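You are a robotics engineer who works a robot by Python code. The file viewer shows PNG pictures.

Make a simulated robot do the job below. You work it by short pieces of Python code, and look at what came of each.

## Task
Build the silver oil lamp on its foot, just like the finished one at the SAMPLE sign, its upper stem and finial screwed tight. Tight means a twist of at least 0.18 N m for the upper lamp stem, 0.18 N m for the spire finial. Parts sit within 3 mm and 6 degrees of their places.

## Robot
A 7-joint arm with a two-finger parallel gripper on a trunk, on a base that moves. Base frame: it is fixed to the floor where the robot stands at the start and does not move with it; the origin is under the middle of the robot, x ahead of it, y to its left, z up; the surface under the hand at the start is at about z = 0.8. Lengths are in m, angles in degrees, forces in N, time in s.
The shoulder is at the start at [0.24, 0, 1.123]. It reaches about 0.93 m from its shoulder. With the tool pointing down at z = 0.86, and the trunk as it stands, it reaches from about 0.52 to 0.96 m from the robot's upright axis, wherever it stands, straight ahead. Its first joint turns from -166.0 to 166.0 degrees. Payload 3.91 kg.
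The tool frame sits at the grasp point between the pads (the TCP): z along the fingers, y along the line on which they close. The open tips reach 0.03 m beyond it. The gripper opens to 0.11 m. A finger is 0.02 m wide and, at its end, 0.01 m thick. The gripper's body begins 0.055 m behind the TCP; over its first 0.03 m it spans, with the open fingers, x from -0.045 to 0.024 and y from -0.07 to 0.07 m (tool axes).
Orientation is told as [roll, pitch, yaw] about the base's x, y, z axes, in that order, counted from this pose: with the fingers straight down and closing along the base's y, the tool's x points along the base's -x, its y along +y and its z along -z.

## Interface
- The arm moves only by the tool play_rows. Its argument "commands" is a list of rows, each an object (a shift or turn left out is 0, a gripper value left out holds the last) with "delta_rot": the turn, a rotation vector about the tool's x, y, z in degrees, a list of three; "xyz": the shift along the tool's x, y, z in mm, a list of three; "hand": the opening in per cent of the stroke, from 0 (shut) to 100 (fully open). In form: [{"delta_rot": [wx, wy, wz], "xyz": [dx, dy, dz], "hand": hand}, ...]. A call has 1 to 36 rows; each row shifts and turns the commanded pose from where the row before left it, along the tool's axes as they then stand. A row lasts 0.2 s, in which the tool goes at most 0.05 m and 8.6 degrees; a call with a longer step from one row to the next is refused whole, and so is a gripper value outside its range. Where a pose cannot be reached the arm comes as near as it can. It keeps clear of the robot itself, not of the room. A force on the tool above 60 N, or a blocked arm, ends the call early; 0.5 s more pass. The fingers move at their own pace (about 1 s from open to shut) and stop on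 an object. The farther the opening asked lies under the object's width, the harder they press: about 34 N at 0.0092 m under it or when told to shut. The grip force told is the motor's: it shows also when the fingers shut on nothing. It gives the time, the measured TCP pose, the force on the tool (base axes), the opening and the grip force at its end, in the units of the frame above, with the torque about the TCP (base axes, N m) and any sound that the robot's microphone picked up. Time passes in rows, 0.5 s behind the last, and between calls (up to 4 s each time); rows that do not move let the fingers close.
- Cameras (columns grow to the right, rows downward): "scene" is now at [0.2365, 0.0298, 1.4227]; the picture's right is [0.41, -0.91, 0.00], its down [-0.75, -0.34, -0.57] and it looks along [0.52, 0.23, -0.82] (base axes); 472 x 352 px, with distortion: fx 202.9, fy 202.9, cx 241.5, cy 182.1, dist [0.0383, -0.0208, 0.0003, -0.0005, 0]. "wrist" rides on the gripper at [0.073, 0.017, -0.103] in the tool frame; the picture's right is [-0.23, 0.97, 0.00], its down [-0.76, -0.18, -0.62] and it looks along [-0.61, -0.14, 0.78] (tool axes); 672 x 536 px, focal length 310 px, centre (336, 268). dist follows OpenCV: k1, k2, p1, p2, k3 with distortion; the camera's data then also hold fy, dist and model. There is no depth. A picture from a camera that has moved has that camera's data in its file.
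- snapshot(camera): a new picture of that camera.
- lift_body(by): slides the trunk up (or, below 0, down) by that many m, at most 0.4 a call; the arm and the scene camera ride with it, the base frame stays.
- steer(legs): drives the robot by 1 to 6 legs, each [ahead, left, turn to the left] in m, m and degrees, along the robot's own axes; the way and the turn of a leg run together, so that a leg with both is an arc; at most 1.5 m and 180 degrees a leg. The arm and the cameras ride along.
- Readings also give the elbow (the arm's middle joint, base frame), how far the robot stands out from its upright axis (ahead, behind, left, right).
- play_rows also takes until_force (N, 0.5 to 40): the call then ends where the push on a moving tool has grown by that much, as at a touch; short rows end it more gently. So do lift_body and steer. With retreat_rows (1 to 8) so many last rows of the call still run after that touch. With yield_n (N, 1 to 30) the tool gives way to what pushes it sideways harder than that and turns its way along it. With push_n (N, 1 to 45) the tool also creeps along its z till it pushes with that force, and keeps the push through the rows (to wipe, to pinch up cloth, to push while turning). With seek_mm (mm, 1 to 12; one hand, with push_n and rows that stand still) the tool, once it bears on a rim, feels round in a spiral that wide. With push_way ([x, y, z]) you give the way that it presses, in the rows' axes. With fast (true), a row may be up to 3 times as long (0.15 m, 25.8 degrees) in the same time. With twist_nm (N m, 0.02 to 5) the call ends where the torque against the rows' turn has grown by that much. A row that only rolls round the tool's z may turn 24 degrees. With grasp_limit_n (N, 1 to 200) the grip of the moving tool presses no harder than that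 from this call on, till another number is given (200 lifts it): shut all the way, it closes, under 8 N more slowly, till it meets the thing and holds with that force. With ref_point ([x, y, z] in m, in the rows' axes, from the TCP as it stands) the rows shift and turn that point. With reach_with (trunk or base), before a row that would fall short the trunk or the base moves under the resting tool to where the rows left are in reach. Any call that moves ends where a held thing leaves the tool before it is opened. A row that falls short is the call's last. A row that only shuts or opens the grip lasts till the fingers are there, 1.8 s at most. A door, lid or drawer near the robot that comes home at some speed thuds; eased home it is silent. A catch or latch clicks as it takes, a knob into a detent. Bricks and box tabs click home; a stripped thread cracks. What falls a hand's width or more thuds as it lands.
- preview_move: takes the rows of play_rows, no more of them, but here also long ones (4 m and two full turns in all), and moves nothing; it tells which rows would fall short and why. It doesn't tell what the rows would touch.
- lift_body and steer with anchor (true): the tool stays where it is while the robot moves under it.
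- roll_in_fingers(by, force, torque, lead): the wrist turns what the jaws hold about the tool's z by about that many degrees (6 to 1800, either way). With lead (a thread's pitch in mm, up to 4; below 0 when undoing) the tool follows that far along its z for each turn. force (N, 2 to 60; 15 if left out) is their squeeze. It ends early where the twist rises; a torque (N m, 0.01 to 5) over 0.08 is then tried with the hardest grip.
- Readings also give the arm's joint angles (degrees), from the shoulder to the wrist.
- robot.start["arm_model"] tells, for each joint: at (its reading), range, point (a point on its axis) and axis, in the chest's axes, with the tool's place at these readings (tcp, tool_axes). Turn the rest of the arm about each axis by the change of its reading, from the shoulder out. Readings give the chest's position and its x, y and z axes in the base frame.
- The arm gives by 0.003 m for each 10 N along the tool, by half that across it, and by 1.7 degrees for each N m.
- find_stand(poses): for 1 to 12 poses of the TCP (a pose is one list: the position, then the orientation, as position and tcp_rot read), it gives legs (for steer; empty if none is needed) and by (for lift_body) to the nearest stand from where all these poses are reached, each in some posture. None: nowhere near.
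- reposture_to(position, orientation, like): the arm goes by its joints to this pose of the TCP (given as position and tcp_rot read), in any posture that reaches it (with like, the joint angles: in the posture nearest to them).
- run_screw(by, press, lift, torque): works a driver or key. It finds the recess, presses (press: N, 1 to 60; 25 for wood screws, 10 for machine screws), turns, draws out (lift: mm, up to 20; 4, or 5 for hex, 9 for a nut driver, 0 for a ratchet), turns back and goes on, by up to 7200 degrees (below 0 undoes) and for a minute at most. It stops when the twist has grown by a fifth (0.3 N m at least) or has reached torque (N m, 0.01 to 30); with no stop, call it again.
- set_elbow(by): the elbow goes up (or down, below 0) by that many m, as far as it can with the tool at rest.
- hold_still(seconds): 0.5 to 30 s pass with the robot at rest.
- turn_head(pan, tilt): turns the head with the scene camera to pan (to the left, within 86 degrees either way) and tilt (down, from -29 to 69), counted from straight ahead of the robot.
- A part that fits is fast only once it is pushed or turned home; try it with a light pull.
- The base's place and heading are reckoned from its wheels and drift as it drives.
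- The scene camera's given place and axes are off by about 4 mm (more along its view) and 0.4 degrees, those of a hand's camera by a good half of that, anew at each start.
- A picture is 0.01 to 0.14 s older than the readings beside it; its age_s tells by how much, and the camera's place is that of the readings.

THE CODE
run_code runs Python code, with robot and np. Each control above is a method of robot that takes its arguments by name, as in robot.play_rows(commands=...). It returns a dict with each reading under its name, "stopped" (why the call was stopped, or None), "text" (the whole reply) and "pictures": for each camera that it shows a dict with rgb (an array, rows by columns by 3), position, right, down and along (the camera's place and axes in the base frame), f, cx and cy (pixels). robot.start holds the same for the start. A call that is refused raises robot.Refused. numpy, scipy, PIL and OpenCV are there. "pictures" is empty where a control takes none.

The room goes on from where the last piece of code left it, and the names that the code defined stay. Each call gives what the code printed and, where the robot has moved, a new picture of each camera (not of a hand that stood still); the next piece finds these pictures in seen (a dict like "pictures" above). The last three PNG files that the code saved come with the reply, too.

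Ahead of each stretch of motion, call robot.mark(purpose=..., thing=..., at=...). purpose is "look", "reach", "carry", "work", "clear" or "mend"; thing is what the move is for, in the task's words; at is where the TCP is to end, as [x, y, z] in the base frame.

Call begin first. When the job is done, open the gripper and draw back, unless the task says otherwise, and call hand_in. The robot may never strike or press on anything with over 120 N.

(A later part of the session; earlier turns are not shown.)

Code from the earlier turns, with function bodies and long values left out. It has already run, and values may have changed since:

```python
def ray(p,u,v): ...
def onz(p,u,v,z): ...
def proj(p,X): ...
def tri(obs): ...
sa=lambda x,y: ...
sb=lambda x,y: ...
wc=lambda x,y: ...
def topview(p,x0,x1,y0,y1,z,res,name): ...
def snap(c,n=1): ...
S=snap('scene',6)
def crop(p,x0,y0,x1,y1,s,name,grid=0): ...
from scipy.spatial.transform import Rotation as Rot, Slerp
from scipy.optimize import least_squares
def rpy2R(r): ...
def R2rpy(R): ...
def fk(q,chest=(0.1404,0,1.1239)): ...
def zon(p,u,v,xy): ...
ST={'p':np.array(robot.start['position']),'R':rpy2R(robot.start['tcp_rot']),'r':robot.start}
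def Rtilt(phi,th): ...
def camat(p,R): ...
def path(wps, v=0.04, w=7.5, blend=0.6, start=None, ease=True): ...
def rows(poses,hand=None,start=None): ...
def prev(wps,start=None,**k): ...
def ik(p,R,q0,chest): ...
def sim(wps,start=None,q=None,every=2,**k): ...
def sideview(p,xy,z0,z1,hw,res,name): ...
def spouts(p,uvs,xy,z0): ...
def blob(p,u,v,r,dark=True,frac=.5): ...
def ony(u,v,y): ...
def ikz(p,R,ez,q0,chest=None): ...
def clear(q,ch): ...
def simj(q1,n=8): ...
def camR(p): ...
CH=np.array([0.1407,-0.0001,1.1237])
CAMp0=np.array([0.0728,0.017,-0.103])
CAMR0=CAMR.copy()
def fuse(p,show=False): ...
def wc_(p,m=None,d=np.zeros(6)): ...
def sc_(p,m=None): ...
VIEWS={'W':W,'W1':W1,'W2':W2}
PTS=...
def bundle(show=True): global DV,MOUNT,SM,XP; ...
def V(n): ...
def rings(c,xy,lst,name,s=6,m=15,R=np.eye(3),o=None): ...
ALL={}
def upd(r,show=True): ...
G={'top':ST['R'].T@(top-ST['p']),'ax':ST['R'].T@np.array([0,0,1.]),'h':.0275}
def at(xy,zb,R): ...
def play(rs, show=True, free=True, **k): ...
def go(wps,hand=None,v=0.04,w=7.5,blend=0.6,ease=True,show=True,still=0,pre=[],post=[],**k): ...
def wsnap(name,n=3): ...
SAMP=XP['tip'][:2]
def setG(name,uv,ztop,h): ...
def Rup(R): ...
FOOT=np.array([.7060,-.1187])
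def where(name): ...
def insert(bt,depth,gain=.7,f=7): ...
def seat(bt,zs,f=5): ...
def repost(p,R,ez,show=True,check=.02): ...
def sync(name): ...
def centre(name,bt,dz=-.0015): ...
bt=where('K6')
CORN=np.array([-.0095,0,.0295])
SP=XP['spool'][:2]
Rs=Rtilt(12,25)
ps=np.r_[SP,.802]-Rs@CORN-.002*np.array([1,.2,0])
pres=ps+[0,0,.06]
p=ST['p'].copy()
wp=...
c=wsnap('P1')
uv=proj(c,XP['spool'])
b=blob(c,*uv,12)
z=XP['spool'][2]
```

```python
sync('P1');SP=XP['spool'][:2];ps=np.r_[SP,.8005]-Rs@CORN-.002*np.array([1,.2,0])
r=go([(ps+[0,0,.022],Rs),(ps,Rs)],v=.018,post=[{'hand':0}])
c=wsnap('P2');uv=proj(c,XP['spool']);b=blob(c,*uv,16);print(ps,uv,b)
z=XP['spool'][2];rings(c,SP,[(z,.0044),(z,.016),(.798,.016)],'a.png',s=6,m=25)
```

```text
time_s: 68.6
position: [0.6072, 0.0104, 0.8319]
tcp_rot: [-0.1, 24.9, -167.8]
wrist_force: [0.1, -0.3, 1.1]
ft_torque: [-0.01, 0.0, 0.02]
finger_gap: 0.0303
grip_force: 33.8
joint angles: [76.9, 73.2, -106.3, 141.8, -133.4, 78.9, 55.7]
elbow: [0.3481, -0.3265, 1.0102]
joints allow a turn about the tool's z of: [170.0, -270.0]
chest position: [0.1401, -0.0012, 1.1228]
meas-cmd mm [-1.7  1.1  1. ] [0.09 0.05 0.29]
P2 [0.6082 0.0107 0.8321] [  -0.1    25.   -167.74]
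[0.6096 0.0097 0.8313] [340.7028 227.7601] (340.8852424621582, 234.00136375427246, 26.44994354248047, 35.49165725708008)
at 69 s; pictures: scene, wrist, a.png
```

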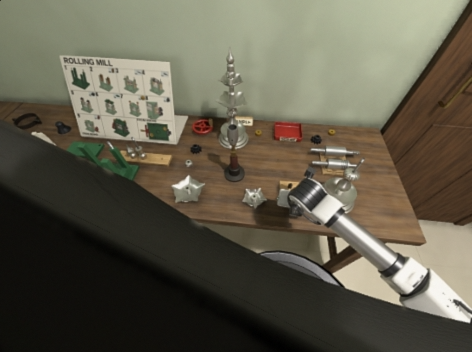

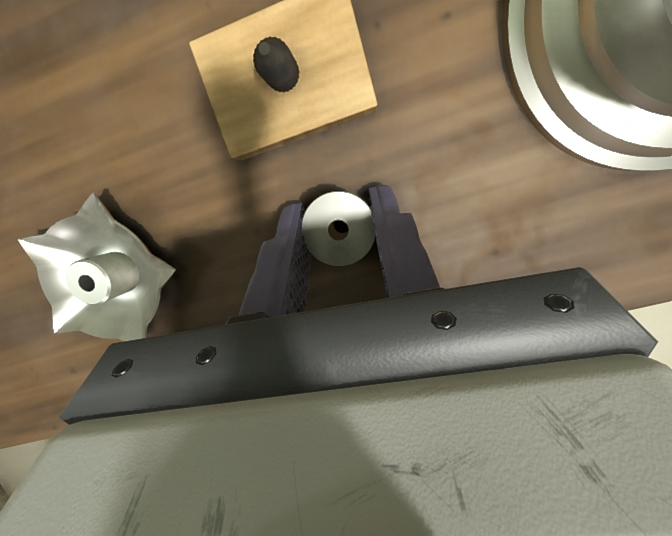

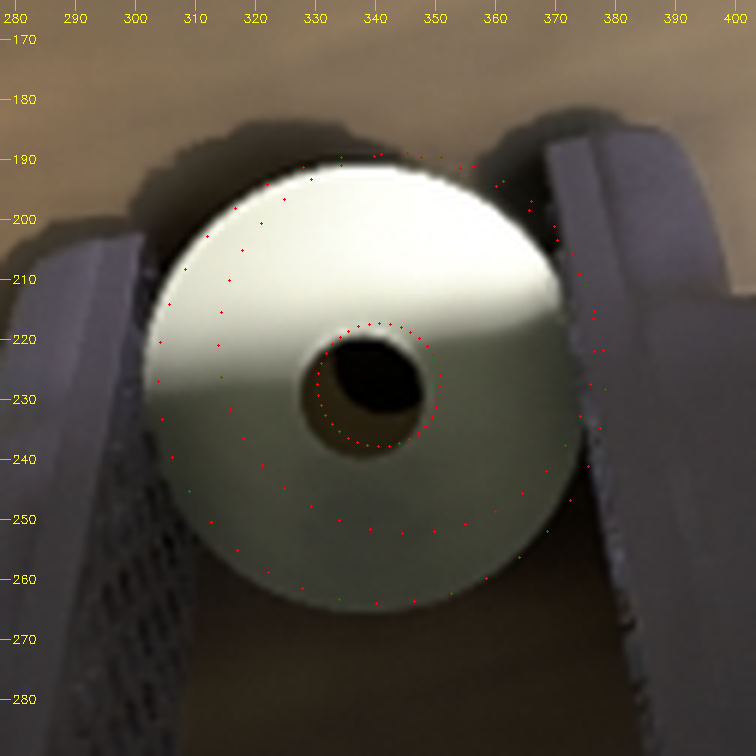

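```python
setG('P2',(337.9,229.5),.8225,.025);Rc=Rup(Rtilt(5,25))
robot.mark(purpose='carry',thing='spool-shaped spacer',at=at(FOOT,.951,Rc).tolist())
ST['p']=.5*(ST['p']+ALL['P2']['p']);p=ST['p'].copy()
wp=[(p+[0,0,.06],None),(np.array([.645,-.035,1.04]),Rtilt(8,25)),(at(FOOT+[-.003,.006],1.04,Rc),Rc),(at(FOOT,1.017,Rc),Rc)]
r=go(wp,v=.035,still=2)
c=wsnap('P3');bt=where('P3');crop(c,290,180,390,280,8,'a.png',10);print(proj(c,XP['rodtop']),proj(c,bt))
```

```text
{'top': array([ 0.0018, -0.0002,  0.0115]), 'ax': array([ 0.4226, -0.0016, -0.9063]), 'h': 0.025, 'uv': (337.9, 229.5)}
time_s: 71.5
position: [0.698, -0.1201, 1.0499]
tcp_rot: [-0.5, 25.1, -175.1]
wrist_force: [0.6, -0.6, -0.3]
mean force: [0.45, -0.3, -0.58]
ft_torque: [0.03, 0.0, 0.0]
finger_gap: 0.0303
grip_force: 33.8
joint angles: [77.5, 86.2, -69.3, 122.0, -97.5, 89.6, 37.5]
elbow: [0.3498, -0.3453, 1.1134]
joints allow a turn about the tool's z of: [140.0, -210.0]
chest position: [0.1401, -0.0012, 1.1225]
meas-cmd mm [-0.5 -0.8 -0.8] [ 0.35 -0.03  0.14]
P3 [ 0.6994 -0.1205  1.0504] [  -0.48   25.07 -175.05]
bottom [ 0.7058 -0.1194  1.0158] err mm [-0.2 -0.7] axis [-0.0007 -0.006   1.    ]
[341.5783 223.2124] [342.3892 223.3591]
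at 72 s; pictures: scene, wrist, a.png
```

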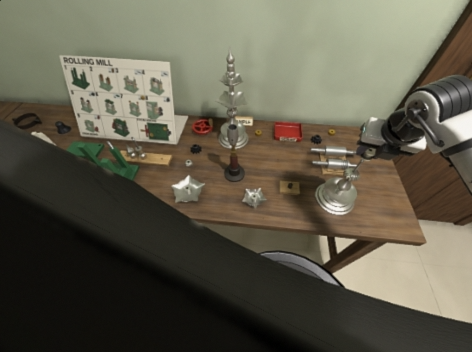

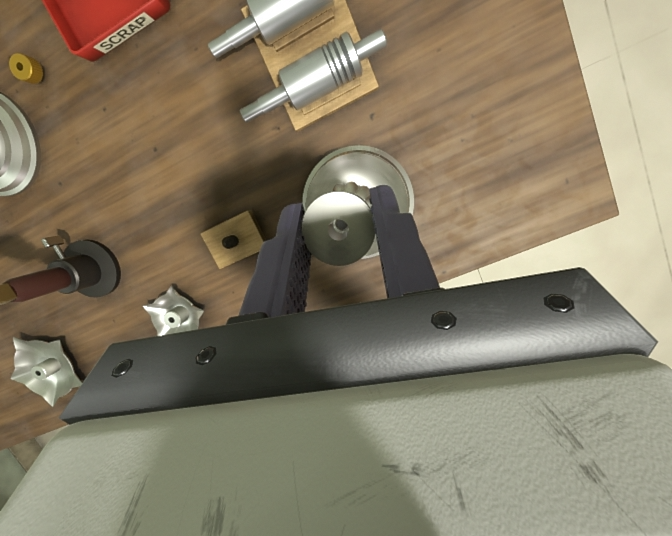

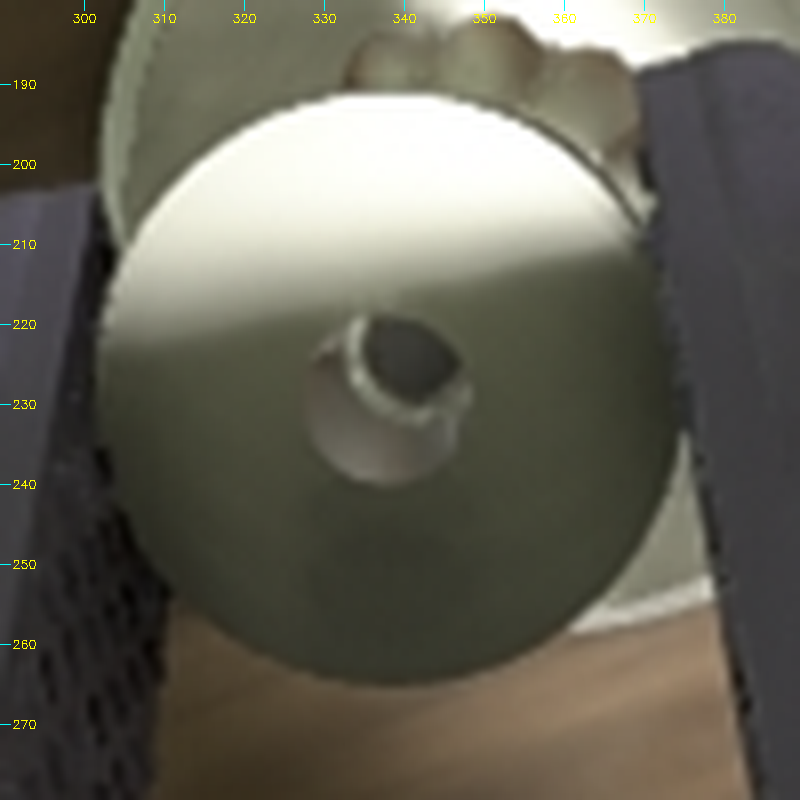

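```python
r=insert(bt,.02)
if not r['stopped']:
    bt=ST['mp']+ST['mR']@(G['top']-G['ax']*G['h']);r=seat(bt,.951)
c=wsnap('P4');bt=where('P4');print('top',bt[2]+G['h'])
def spouts2(obs,xy,z0,r0):
    best=None
    for a0 in(0,24,48):
        def f(x):
            o=[(x[3:5]-xy)*1000/1.5,[(x[1]-r0)*1000/1.5]]
            for p,u in obs:
                P=onz(p,*u,x[2])[:2]-x[3:5];a=np.arctan2(P[1],P[0]);k=np.round((a-x[0])/np.radians(72));a=x[0]+k*np.radians(72)
                o.append(proj(p,np.r_[x[3:5]+x[1]*np.array([np.cos(a),np.sin(a)]),x[2]])-u)
            return np.concatenate(o)
        s=least_squares(f,np.r_[np.radians(a0),r0,z0,xy])
        if best is None or s.cost<best.cost:best=s
    return round(np.degrees(best.x[0])%72,1),best.x[1:],round(best.cost,2)
w1,k0=V('W1'),V('K0')
print('sample big',spouts2([(w1,u) for u in[(385,34.5),(351,60),(360,171),(390.5,181)]]+[(k0,(85,24)),(k0,(153,61.5))],SAMP,.99,.063))
print('sample small',spouts2([(w1,u) for u in[(479.3,38.5),(468,58),(463.5,147),(471,160)]],SAMP,1.066,.045))
print('big',spouts2([(k0,u) for u in[(169.5,259.5),(143.5,298),(213.5,276)]]+[(V('K1'),(597.5,196))],XP['big'][:2],.817,.063))
print('small',spouts2([(k0,u) for u in[(346.5,260),(311,269.3),(310,306),(368.3,291)]]+[(wc_(ALL['P2']),u) for u in[(18,240),(93,192.5),(176,270),(53,333)]],XP['small'][:2],.815,.045))
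```

```text
time_s: 72.9
position: [0.6989, -0.1189, 1.0302]
tcp_rot: [-0.5, 25.1, -175.1]
wrist_force: [0.0, -0.3, -0.9]
ft_torque: [0.01, 0.0, -0.03]
finger_gap: 0.0303
grip_force: 33.6
joint angles: [77.9, 83.2, -71.7, 123.3, -101.0, 89.1, 37.5]
elbow: [0.348, -0.343, 1.0976]
joints allow a turn about the tool's z of: [140.0, -210.0]
chest position: [0.1393, 0.0, 1.1262]
meas-cmd mm [-1.2  0.1 -2.2] [0.23 0.02 0.1 ]
time_s: 76.0
position: [0.698, -0.121, 0.9847]
tcp_rot: [-0.5, 25.1, -175.1]
wrist_force: [-0.7, 0.0, 1.1]
ft_torque: [-0.02, 0.04, -0.01]
finger_gap: 0.0303
grip_force: 34.0
joint angles: [79.5, 79.8, -77.5, 124.6, -106.5, 86.0, 37.2]
elbow: [0.3384, -0.3433, 1.0692]
joints allow a turn about the tool's z of: [150.0, -210.0]
chest position: [0.1392, 0.0, 1.1261]
stopped in row 5: the force on the tool changed by as much as was asked; the commanded pose now lies on the row's line, as far along as the tool got
meas-cmd mm [-1.  -1.5  5.2] [ 0.06  0.03 -0.01]
STOP stopped in row 5: the force on the tool changed by as much as was asked; the commanded pose now lies on the row's line, as far along as the tool got
P4 [ 0.6995 -0.1204  0.9821] [  -0.46   25.02 -175.09]
bottom [ 0.7059 -0.1194  0.9474] err mm [-0.1 -0.7] axis [ 0.0002 -0.0056  1.    ]
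top 0.972442518460295
sample big (np.float64(53.8), array([0.0633, 0.9912, 0.8343, 0.3352]), np.float64(0.8))
sample small (np.float64(53.3), array([0.0447, 1.0648, 0.8346, 0.3353]), np.float64(0.12))
big (np.float64(28.4), array([0.0634, 0.8145, 0.5197, 0.3668]), np.float64(0.17))
small (np.float64(62.9), array([0.0451, 0.8146, 0.5847, 0.1392]), np.float64(3.31))
at 76 s; pictures: scene, wrist
```

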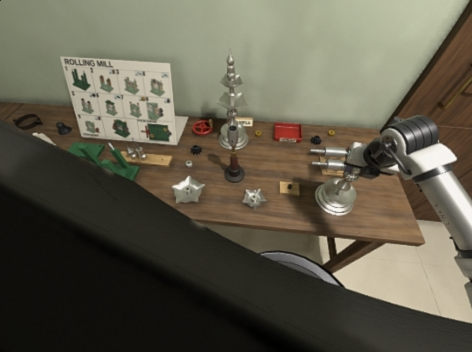

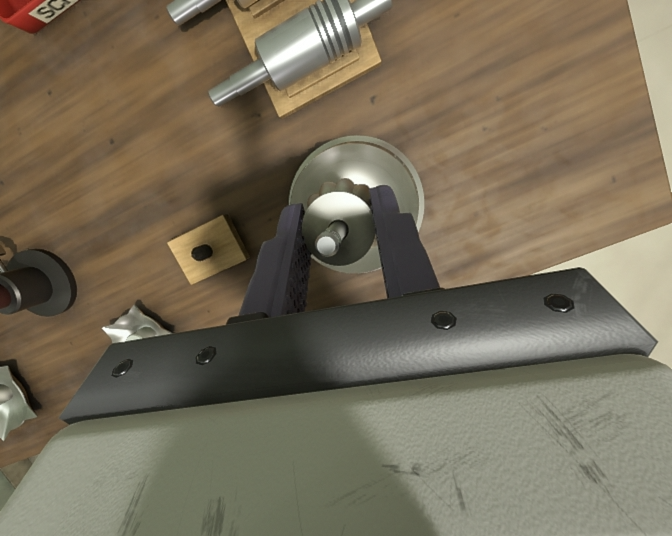

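```python
def chest(r):
    c=np.array(r['chest position']);o=.5*(c+CH)
    if abs(c[2]-CH[2])>.0018:o[2]=c[2]
    return o
def fuse(p,show=False):
    r=p['rd'];a,A,_=fk(r['joint angles'],chest(r));Bm=rpy2R(r['tcp_rot']);C=Rot.from_matrix(camR(p)@CAMR0.T).as_matrix()
    R=Rot.from_matrix([A,Bm,C]).mean(weights=[1.5,1,1]).as_matrix();c=p['position']-C@CAMp0
    if show:print('fk',a,R2rpy(A).round(2),'rd',r['position'],r['tcp_rot'],'cam',c,R2rpy(C).round(2))
    p['p']=(2*a+np.array(r['position'])+c)/4;p['R']=R
def upd(r,show=True):
    a,A,_=fk(r['joint angles'],chest(r))
    ST['p']=(1.5*a+np.array(r['position']))/2.5;ST['R']=Rot.from_matrix([A,rpy2R(r['tcp_rot'])]).mean(weights=[1.5,1]).as_matrix();ST['r']=r
    if show: print('\n'.join(l for l in r['text'].split('\n') if not l.startswith(('trunk','robot x','stands','chest axes','head'))))
    return r
fuse(ALL['P4'],True)
BG=XP['big'][:2];Rb=Rtilt(50,25);pb=np.r_[BG,.808]-Rb@CORN-.003*np.array([.64,.77,0]);preb=pb+[0,-.004,.06]
p=ST['p'].copy();up=np.array([.685,-.115,1.07])
robot.mark(purpose='clear',thing='spool-shaped spacer',at=up.tolist())
r=play([{'hand':39}],show=False)
r=go([(p+[-.003,0,.03],None),(up,None)],v=.035,show=False)
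robot.mark(purpose='reach',thing='big oil dish',at=pb.tolist())
r=repost([.625,.11,1.11],Rtilt(24,25),1.27,show=False)
wp=[(np.array([.545,.28,1.085]),Rtilt(42,25)),(preb+[0,-.01,.09],Rb),(preb,Rb)]
sim(wp+[(pb,Rb)]);prev(wp+[(pb,Rb)]);
```

```text
fk [ 0.6989 -0.1206  0.9824] [  -0.43   24.92 -175.13] rd [0.698, -0.121, 0.9847] [-0.5, 25.1, -175.1] cam [ 0.7006 -0.1195  0.9837] [  -0.45   25.07 -175.04]
to [ 60. 111. -68. 132. -80.  76.  55.] [ 0.43 -0.27  1.27] {'rod': 0.035, 'torch': 0.085, 'sample': 0.228, 'post': 0.481}
0 [0.618 0.124 1.108] [ 58. 112. -68. 132. -80.  75.  56.] e0.0 elb [ 0.44 -0.26  1.28] {'rod': 0.198, 'torch': 0.082, 'sample': 0.229, 'post': 0.467}
2 [0.586 0.192 1.098] [ 47. 115. -70. 134. -81.  73.  61.] e0.0 elb [ 0.48 -0.22  1.29] {'rod': 0.268, 'torch': 0.072, 'sample': 0.204, 'post': 0.396}
4 [0.553 0.263 1.086] [ 35. 117. -74. 133. -83.  71.  65.] e0.0 elb [ 0.52 -0.15  1.3 ] {'rod': 0.279, 'torch': 0.05, 'sample': 0.201, 'post': 0.326}
6 [0.53  0.314 1.037] [ 23. 115. -84. 132. -91.  67.  69.] e0.0 elb [ 0.55 -0.1   1.29] {'rod': 0.253, 'torch': 0.056, 'sample': 0.21, 'post': 0.266}
8 [0.516 0.349 0.969] [  14.  111.  -95.  131. -102.   64.   74.] e0.0 elb [ 0.58 -0.05  1.25] {'rod': 0.219, 'torch': 0.084, 'sample': 0.216, 'post': 0.225}
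10 [0.515 0.358 0.89 ] [   9.  103. -106.  130. -116.   63.   80.] e0.0 elb [ 0.59 -0.02  1.2 ] {'rod': 0.178, 'torch': 0.089, 'sample': 0.216, 'post': 0.216}
12 [0.515 0.361 0.839] [   6.   98. -112.  127. -124.   62.   82.] e0.0 elb [ 0.6  -0.01  1.17] {'rod': 0.154, 'torch': 0.09, 'sample': 0.216, 'post': 0.212}
13 every row is in reach
at 80 s; pictures: scene, wrist
```

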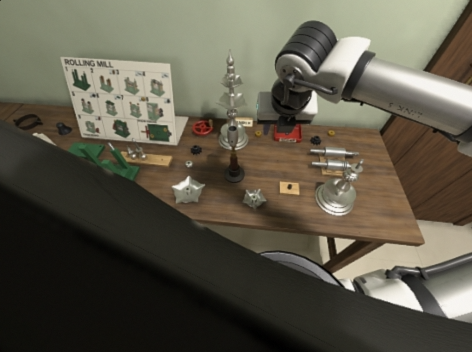

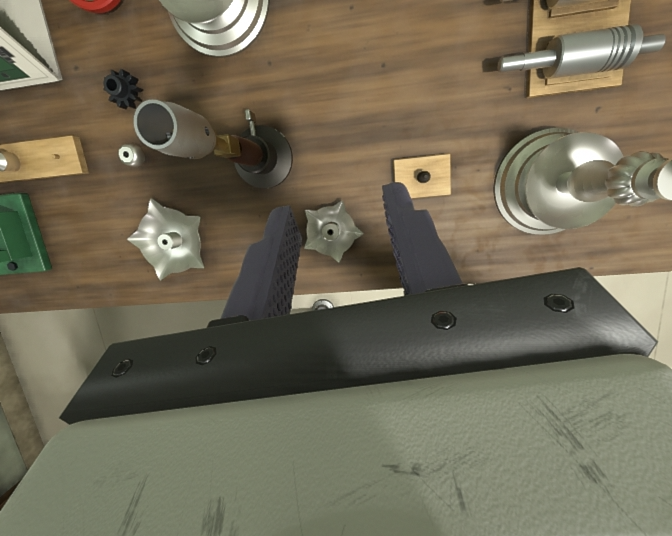

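```python
c0=wsnap('B0');crop(c0,280,270,420,330,7,'b.png',10)
r=go(wp,hand=32,still=1)
c=wsnap('B1');uv=proj(c,XP['big']);b=blob(c,*uv,12);print(uv,b)
VIEWS['B1']=ALL['B1'];PTS['big'].append(('B1',*b[:2],.3));VIEWS['P2']=ALL['P2']
PTS['small']+=[('P1',*blob(V('P1'),161,261,9)[:2],.3),('P2',*blob(wc_(ALL['P2']),87,283,13)[:2],.3)]
bundle(False);print(XP['big'],XP['small'],DV['B1'])
z=XP['big'][2];rings(V('B1'),XP['big'],[(z,.0044),(z,.012),(.8145,.0634)],'a.png',s=5,m=8)
```

```text
B0 [0.6244 0.1099 1.11  ] [   0.24   25.04 -155.75]
time_s: 82.6
position: [0.516, 0.3586, 0.8995]
tcp_rot: [0.0, 25.2, -130.2]
wrist_force: [0.0, 0.1, 0.4]
ft_torque: [-0.02, -0.01, 0.01]
finger_gap: 0.0356
grip_force: 0.0
joint angles: [10.9, 96.0, -100.1, 130.1, -116.7, 70.6, 75.8]
elbow: [0.5969, -0.0331, 1.1578]
joints allow a turn about the tool's z of: [130.0, -260.0]
chest position: [0.1381, 0.0007, 1.1265]
meas-cmd mm [0.1 1.3 0.4] [ 0.15 -0.05 -0.19]
B1 [0.5155 0.3591 0.8995] [  -0.06   25.18 -130.17]
[344.5083 214.0162] (342.4976472854614, 214.8487424850464, 13.126646041870117, 13.365032196044922)
[0.5188 0.3673 0.8228] [0.5855 0.139  0.8208] [ 0.3517 -0.0931 -0.0372 -0.0033 -0.0113 -0.0014]
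at 83 s; pictures: scene, wrist, b.png, a.png
```

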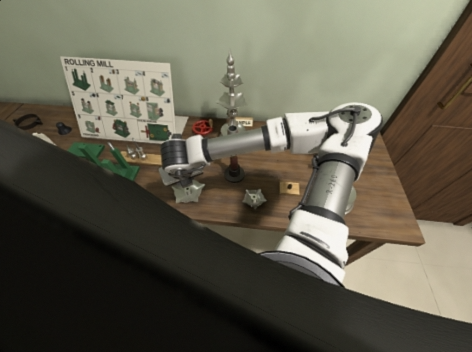

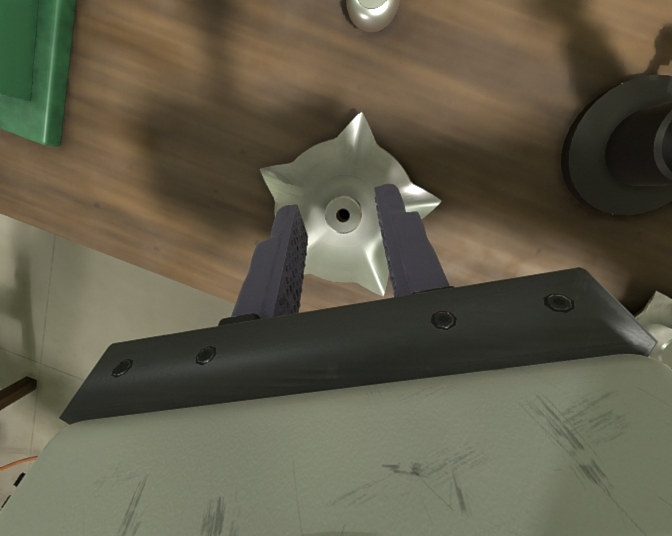

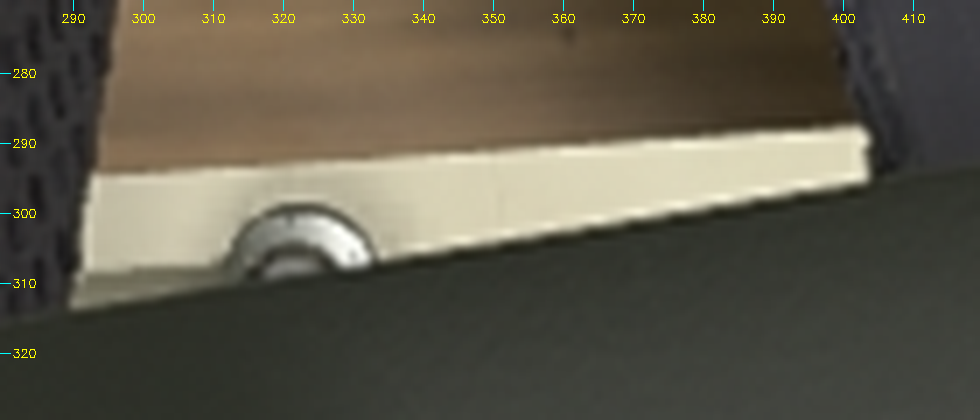

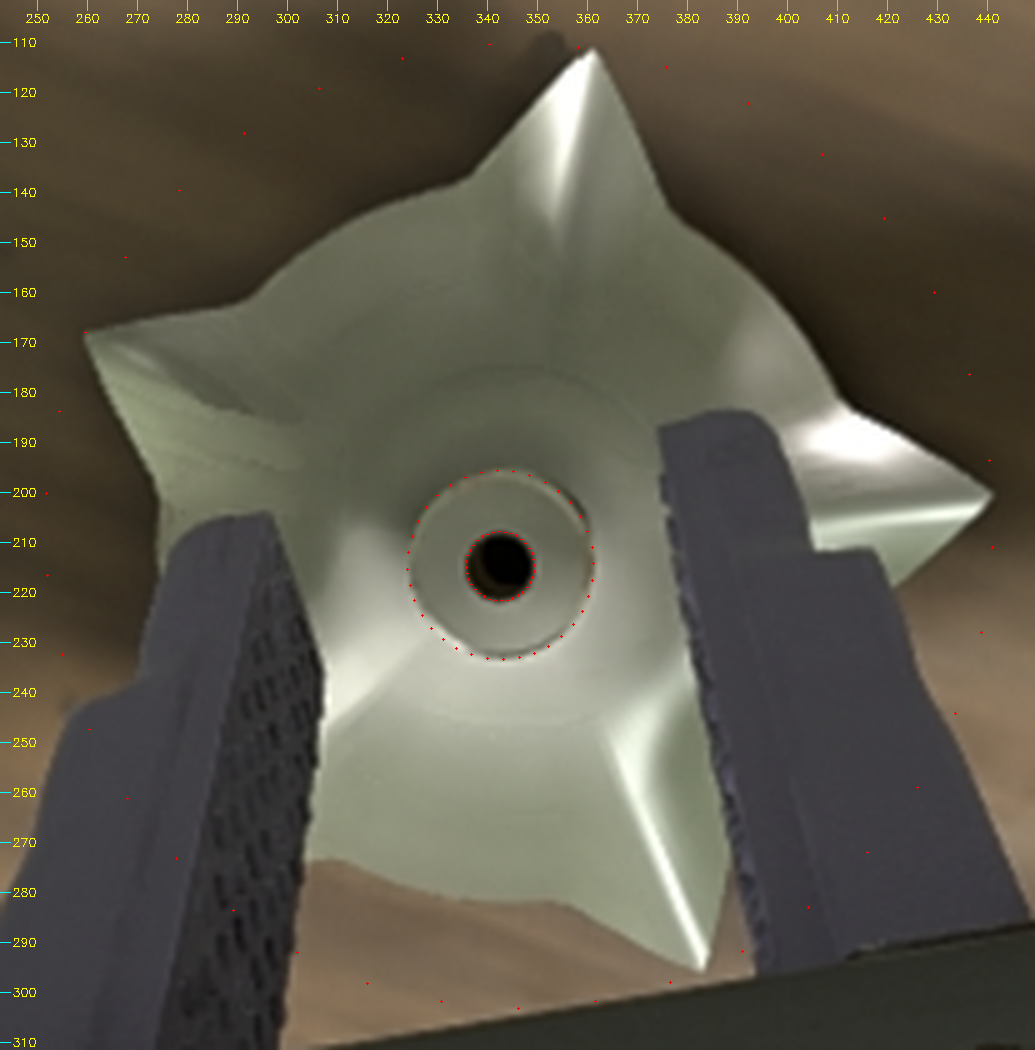

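```python
print(spouts2([(V('B1'),u) for u in[(361.3,111),(259,168.5),(441.5,200.3),(383.5,296)]],XP['big'][:2],.8145,.0634))
sync('B1');BG=XP['big'][:2];pb=np.r_[BG,.808]-Rb@CORN-.003*np.array([.64,.77,0])
r=go([(pb+[0,0,.022],Rb),(pb,Rb)],v=.018,post=[{'hand':0}])
c=wsnap('B2');uv=proj(c,XP['big']);b=blob(c,*uv,15);print(pb,uv,b)
z=XP['big'][2];rings(c,XP['big'],[(z,.0044),(z,.012),(.8145,.0634)],'a.png',s=4,m=8)
```

```text
(np.float64(28.4), array([0.0634, 0.8155, 0.5188, 0.3671]), np.float64(0.1))
time_s: 84.7
position: [0.5149, 0.3626, 0.8373]
tcp_rot: [-0.1, 25.2, -130.2]
wrist_force: [-0.1, -1.1, 0.6]
ft_torque: [0.03, 0.03, 0.02]
finger_gap: 0.0232
grip_force: 34.5
joint angles: [8.9, 90.5, -107.8, 127.6, -126.1, 68.5, 78.0]
elbow: [0.5999, -0.0241, 1.1205]
joints allow a turn about the tool's z of: [150.0, -270.0]
chest position: [0.1381, 0.0007, 1.1265]
meas-cmd mm [-0.7  0.7 -1.1] [ 0.21 -0.05 -0.1 ]
B2 [0.5138 0.3627 0.8379] [  -0.11   25.24 -130.13]
[0.5144 0.362  0.8388] [341.2394 226.9835] (339.2784490585327, 227.71803092956543, 18.897357940673828, 19.079374313354492)
at 85 s; pictures: scene, wrist, a.png
```

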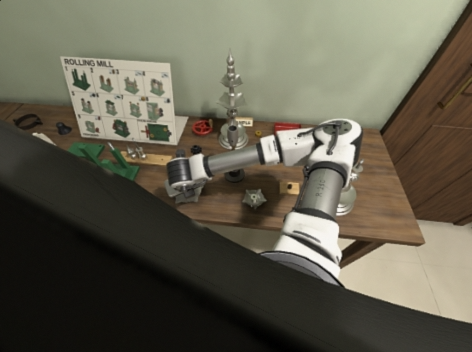

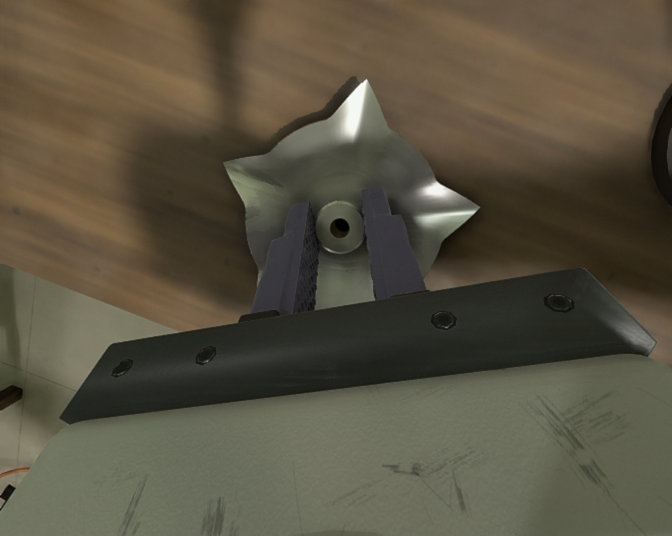

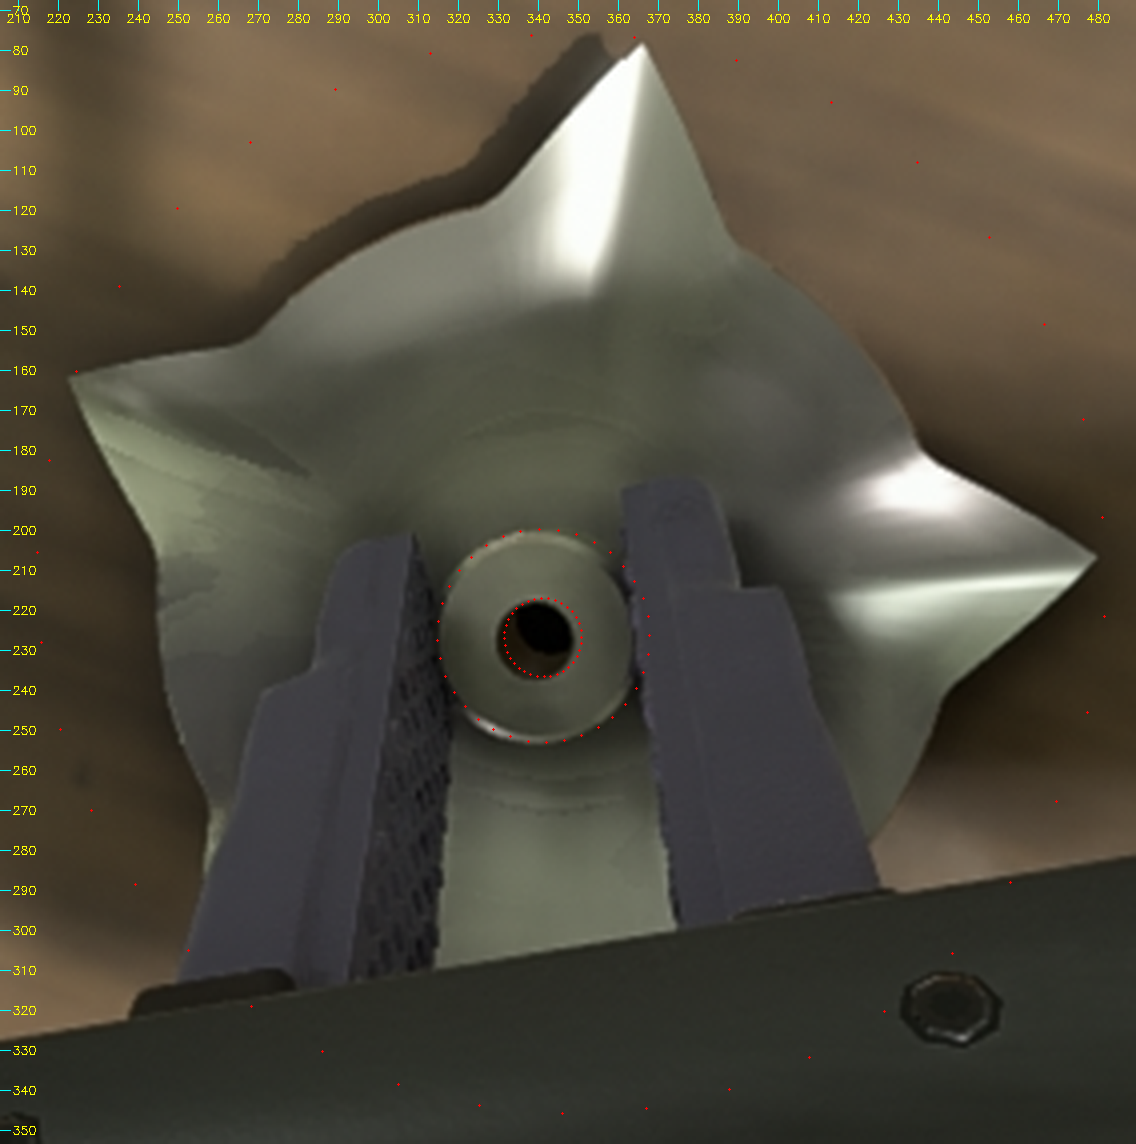

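```python
sp=spouts2([(c,u) for u in[(366.3,78),(222,162),(480,206.7)]],XP['big'][:2],.8145,.0634);print(sp)
setG('B2',b,XP['big'][2],.025)
Rc=Rot.from_euler('z',53.8-72-sp[0],degrees=True).as_matrix()@ALL['B2']['R'];print(R2rpy(Rc))
robot.mark(purpose='carry',thing='big oil dish',at=at(FOOT,.974,Rc).tolist())
p=ST['p'].copy()
wp=[(p+[0,0,.14],None),(np.array([.535,.31,1.10]),Rtilt(41,25)),(np.array([.63,.09,1.11]),Rtilt(20,25)),(at(FOOT+[0,.01],1.045,Rc),Rc),(at(FOOT,1.017,Rc),Rc)]
r=go(wp,still=2)
c=wsnap('B3');bt=where('B3');crop(c,290,180,390,280,8,'a.png',10);print(proj(c,XP['rodtop']),proj(c,bt))
```

```text
(np.float64(28.4), array([0.0632, 0.8156, 0.5181, 0.3678]), np.float64(0.2))
{'top': array([-0.0005, -0.0001,  0.0165]), 'ax': array([ 0.4263, -0.0018, -0.9046]), 'h': 0.025, 'uv': (339.2784490585327, 227.71803092956543)}
[  -0.1111   25.2353 -176.7259]
time_s: 89.4
position: [0.7022, -0.1196, 1.0589]
tcp_rot: [-0.3, 24.9, -176.6]
wrist_force: [1.0, 0.4, -0.7]
mean force: [0.15, 0.4, -1.32]
ft_torque: [0.02, 0.02, -0.01]
finger_gap: 0.0232
grip_force: 33.4
joint angles: [78.1, 90.3, -71.3, 121.7, -95.8, 86.5, 39.9]
elbow: [0.3486, -0.3438, 1.1421]
joints allow a turn about the tool's z of: [140.0, -210.0]
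chest position: [0.1382, 0.0007, 1.1267]
meas-cmd mm [ 1.9 -0.4  0.8] [0.11 0.31 0.17]
B3 [ 0.7013 -0.12    1.058 ] [  -0.22   24.96 -176.58]
bottom [ 0.7077 -0.1195  1.0179] err mm [ 1.7 -0.8] axis [ 0.0049 -0.0014  1.    ]
[343.4975 225.2387] [343.4715 222.1995]
at 89 s; pictures: scene, wrist, a.png
```

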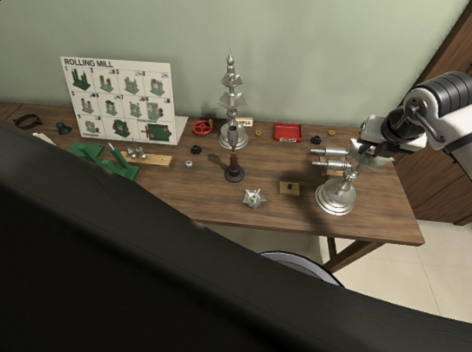

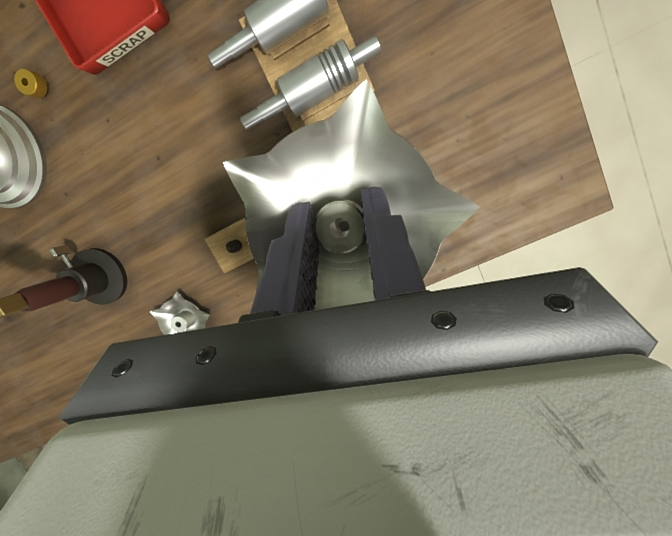

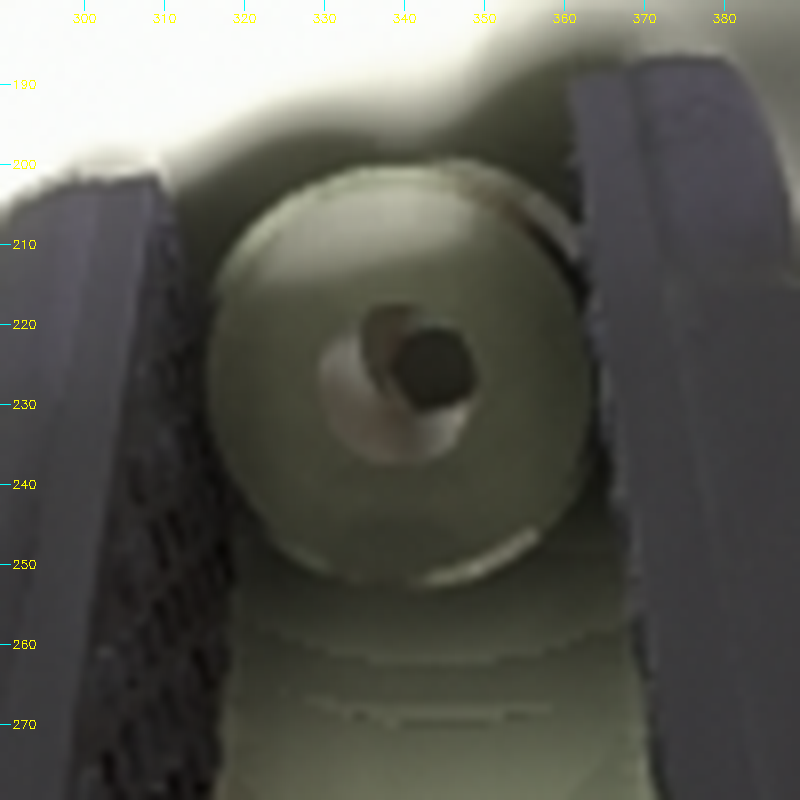

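```python
r=insert(bt,.022,gain=.85)
if not r['stopped']:
    bt=ST['mp']+ST['mR']@(G['top']-G['ax']*G['h']);r=seat(bt,.974)
c=wsnap('B4');bt=where('B4');print('top',bt[2]+G['h']);crop(c,290,180,390,280,8,'a.png',10);print(proj(c,XP['rodtop']))
```

```text
time_s: 90.9
position: [0.6986, -0.1196, 1.0382]
tcp_rot: [-0.3, 24.9, -176.6]
wrist_force: [-0.3, -1.2, -1.0]
ft_torque: [0.01, 0.01, -0.01]
finger_gap: 0.0232
grip_force: 34.2
joint angles: [79.0, 88.8, -73.6, 123.4, -98.2, 85.2, 40.4]
elbow: [0.3419, -0.3469, 1.1295]
joints allow a turn about the tool's z of: [140.0, -210.0]
chest position: [0.1382, 0.0007, 1.1267]
meas-cmd mm [-0.7 -0.5  2.2] [0.02 0.12 0.12]
time_s: 93.2
position: [0.6976, -0.1204, 1.0146]
tcp_rot: [-0.2, 25.3, -176.7]
wrist_force: [-0.5, 0.1, 1.1]
ft_torque: [-0.03, 0.06, 0.0]
finger_gap: 0.0232
grip_force: 34.2
joint angles: [79.7, 87.0, -76.5, 124.4, -101.2, 83.5, 40.6]
elbow: [0.3371, -0.3501, 1.1157]
joints allow a turn about the tool's z of: [140.0, -210.0]
chest position: [0.138, 0.0007, 1.1267]
stopped in row 4: the force on the tool changed by as much as was asked; the commanded pose now lies on the row's line, as far along as the tool got
meas-cmd mm [-0.8 -1.  10.4] [ 0.02 -0.25 -0.02]
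STOP stopped in row 4: the force on the tool changed by as much as was asked; the commanded pose now lies on the row's line, as far along as the tool got
B4 [ 0.698  -0.1197  1.0141] [  -0.2    25.31 -176.65]
bottom [ 0.7046 -0.1192  0.974 ] err mm [-1.4 -0.5] axis [-0.0012 -0.0014  1.    ]
top 0.9989744066265723
[334.9234 229.389 ]
at 93 s; pictures: scene, wrist, a.png
```

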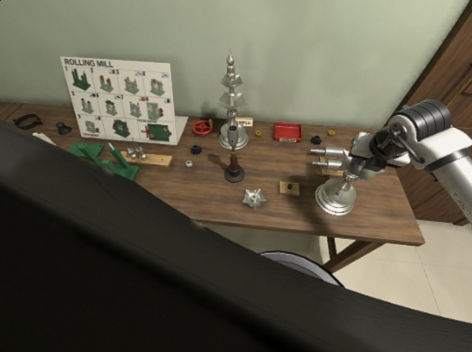

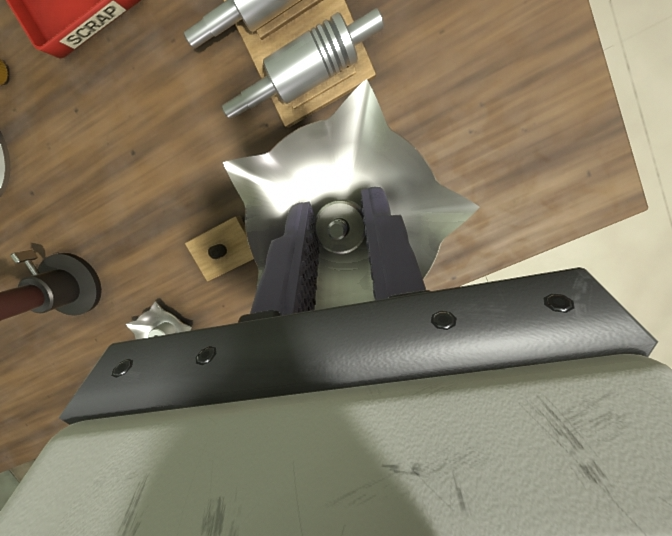

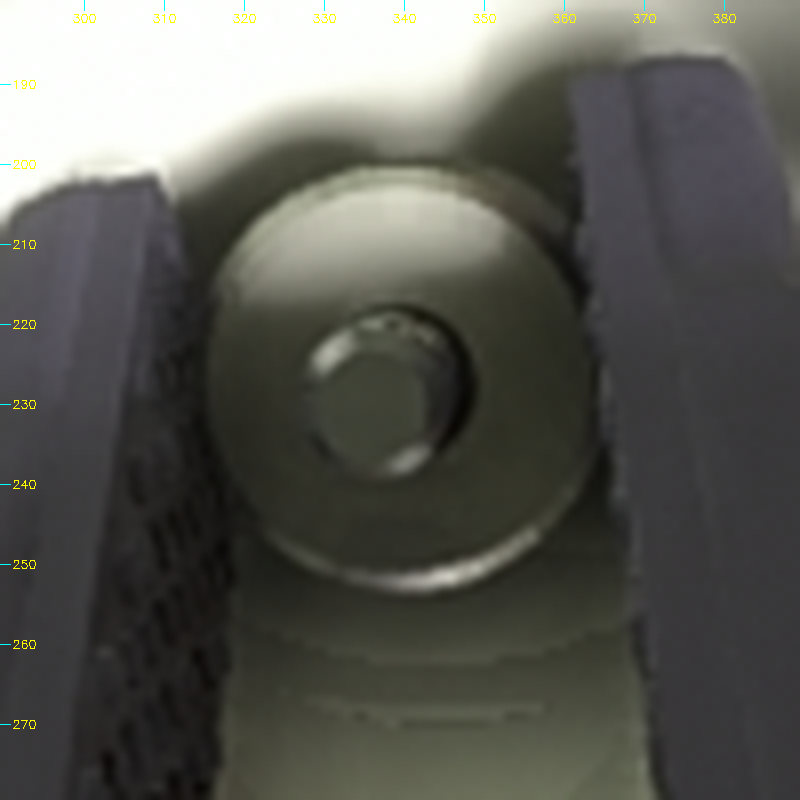

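```python
v1,v2=V('V1'),V('V2');STEM=XP['stemsh'][:2];FIN=XP['fintip'][:2];print(XP['stemsh'],XP['fintip'],zon(v1,165.5,88.5,STEM))
rings(v2,STEM,[(.8612,.011),(.858,.011),(.836,.0088),(.832,.0135),(.812,.0135),(.904,.0035)],'a.png',s=5,m=12)
print([round(zon(v2,*u,STEM)[0],4) for u in[(39,102),(33.5,99),(28.5,96),(23,93),(18,90),(12,87),(6,83)]])
crop(V('K0'),0,200,130,345,7,'b.png',10)
crop(v1,0,170,250,380,4,'c.png',10);
```

```text
[0.5805 0.6107 0.8615] [0.5679 0.6482 0.8776] (np.float64(0.9162662489668146), array(-0.0004))
[np.float64(0.9037), np.float64(0.9051), np.float64(0.9063), np.float64(0.9075), np.float64(0.9087), np.float64(0.91), np.float64(0.9113)]
at 93 s; pictures: a.png, b.png, c.png
```

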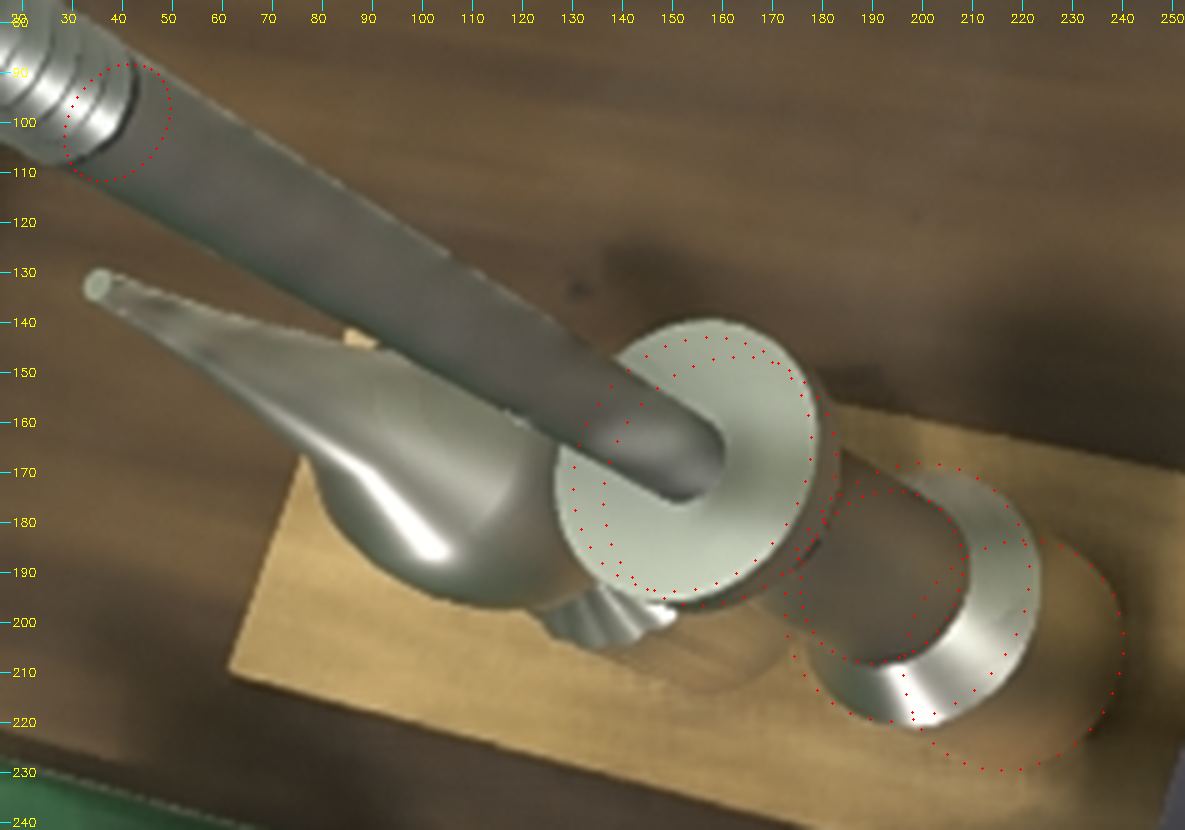

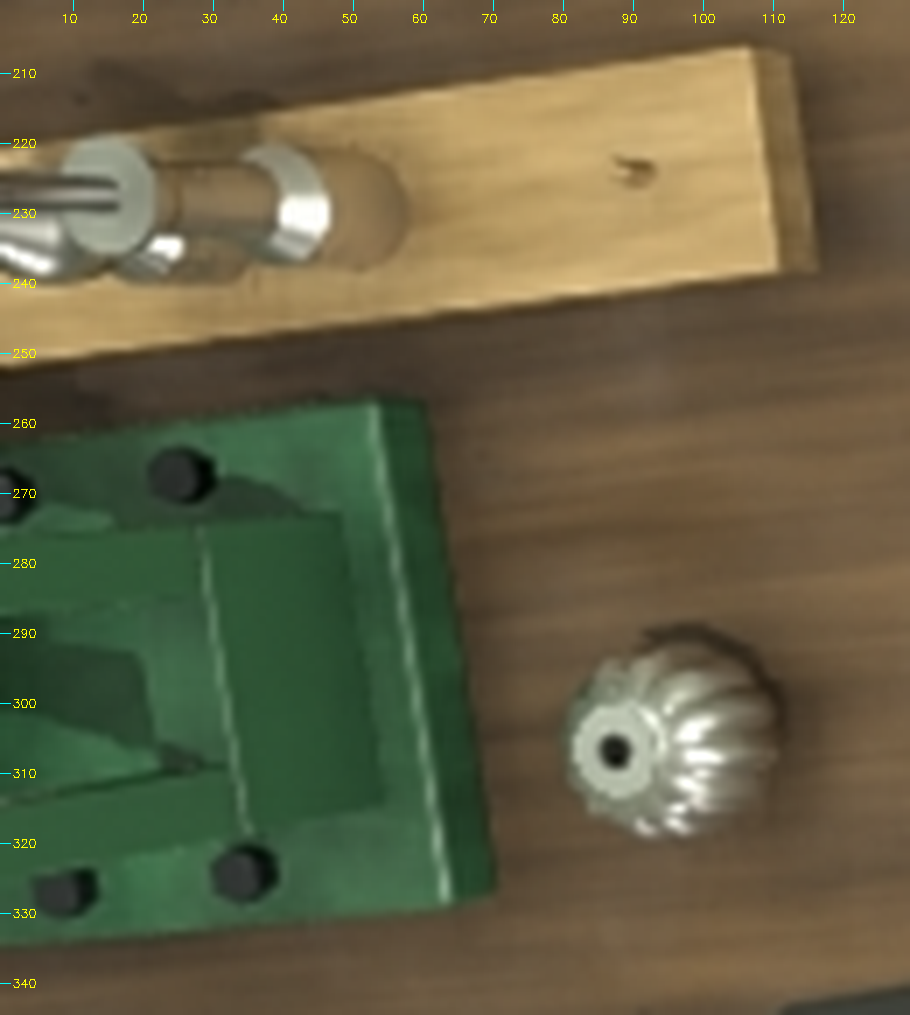

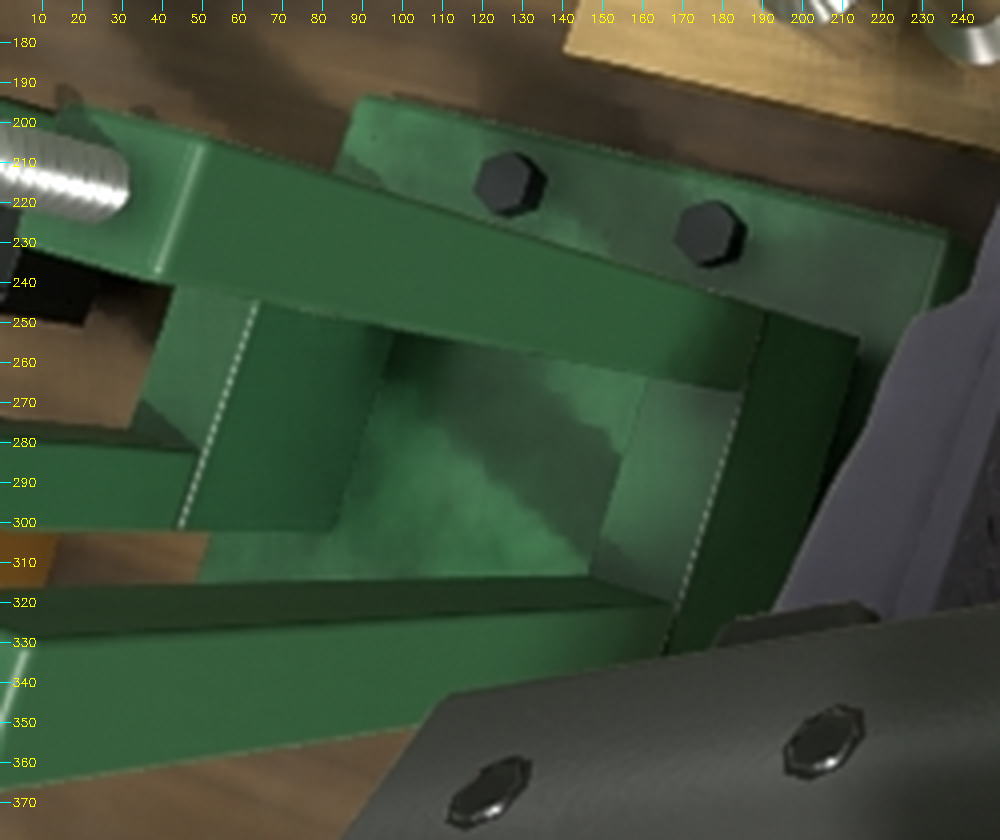

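```python
k0=V('K0');A,e=tri([(v1,214,254),(k0,48,273.5)]);print(A,e);A2,e=tri([(v1,191,246.5),(k0,28.3,274.5)]);print(A2,e)
zt=zon(v1,50,205,A2[:2]);print(zt);zt=zt[0]
sb_=onz(v1,23,216.5,zt);print('stud base',sb_,zon(sc_(S),107.7,141.7,sb_[:2]))
U=np.array([np.cos(np.radians(18)),np.sin(np.radians(18))]);Vv=np.array([-U[1],U[0]])
uvs=lambda X:np.array([(X[:2]-STEM)@U,(X[:2]-STEM)@Vv]).round(4)
print('corner',uvs(A2),'stud',uvs(sb_),'inner',uvs(onz(v1,39,238,zt)),'finial',uvs(FIN),'post2',uvs(onz(v1,7,330,zt)))
print('poster foot',uvs(onz(v1,411,93,.8)),uvs(onz(v1,15,43,.8)))
print(tri([(sc_(S),169.5,62),(wc_(ALL['K0']),0,55)]))
crop(S,55,125,150,190,12,'a.png',10);crop(ALL['K1'],0,0,320,240,3,'b.png',10);
```

```text
[0.5098 0.6052 0.8122] [0.7, 0.7]
[0.5098 0.6072 0.8393] [0.5, 0.5]
(np.float64(0.9337210452992772), array(0.0004))
stud base [0.4987 0.6159 0.9337] (np.float64(0.9604462129009925), array(-0.0039))
corner [-0.0683  0.0185] stud [-0.0762  0.0302] inner [-0.0831  0.0184] finial [-0.0004  0.0396] post2 [-0.1222  0.0186]
poster foot [ 0.0975 -0.1042] [0.0999 0.3231]
(array([0.7454, 0.4598, 1.0726]), [61.0, 61.0])
at 93 s; pictures: a.png, b.png
```

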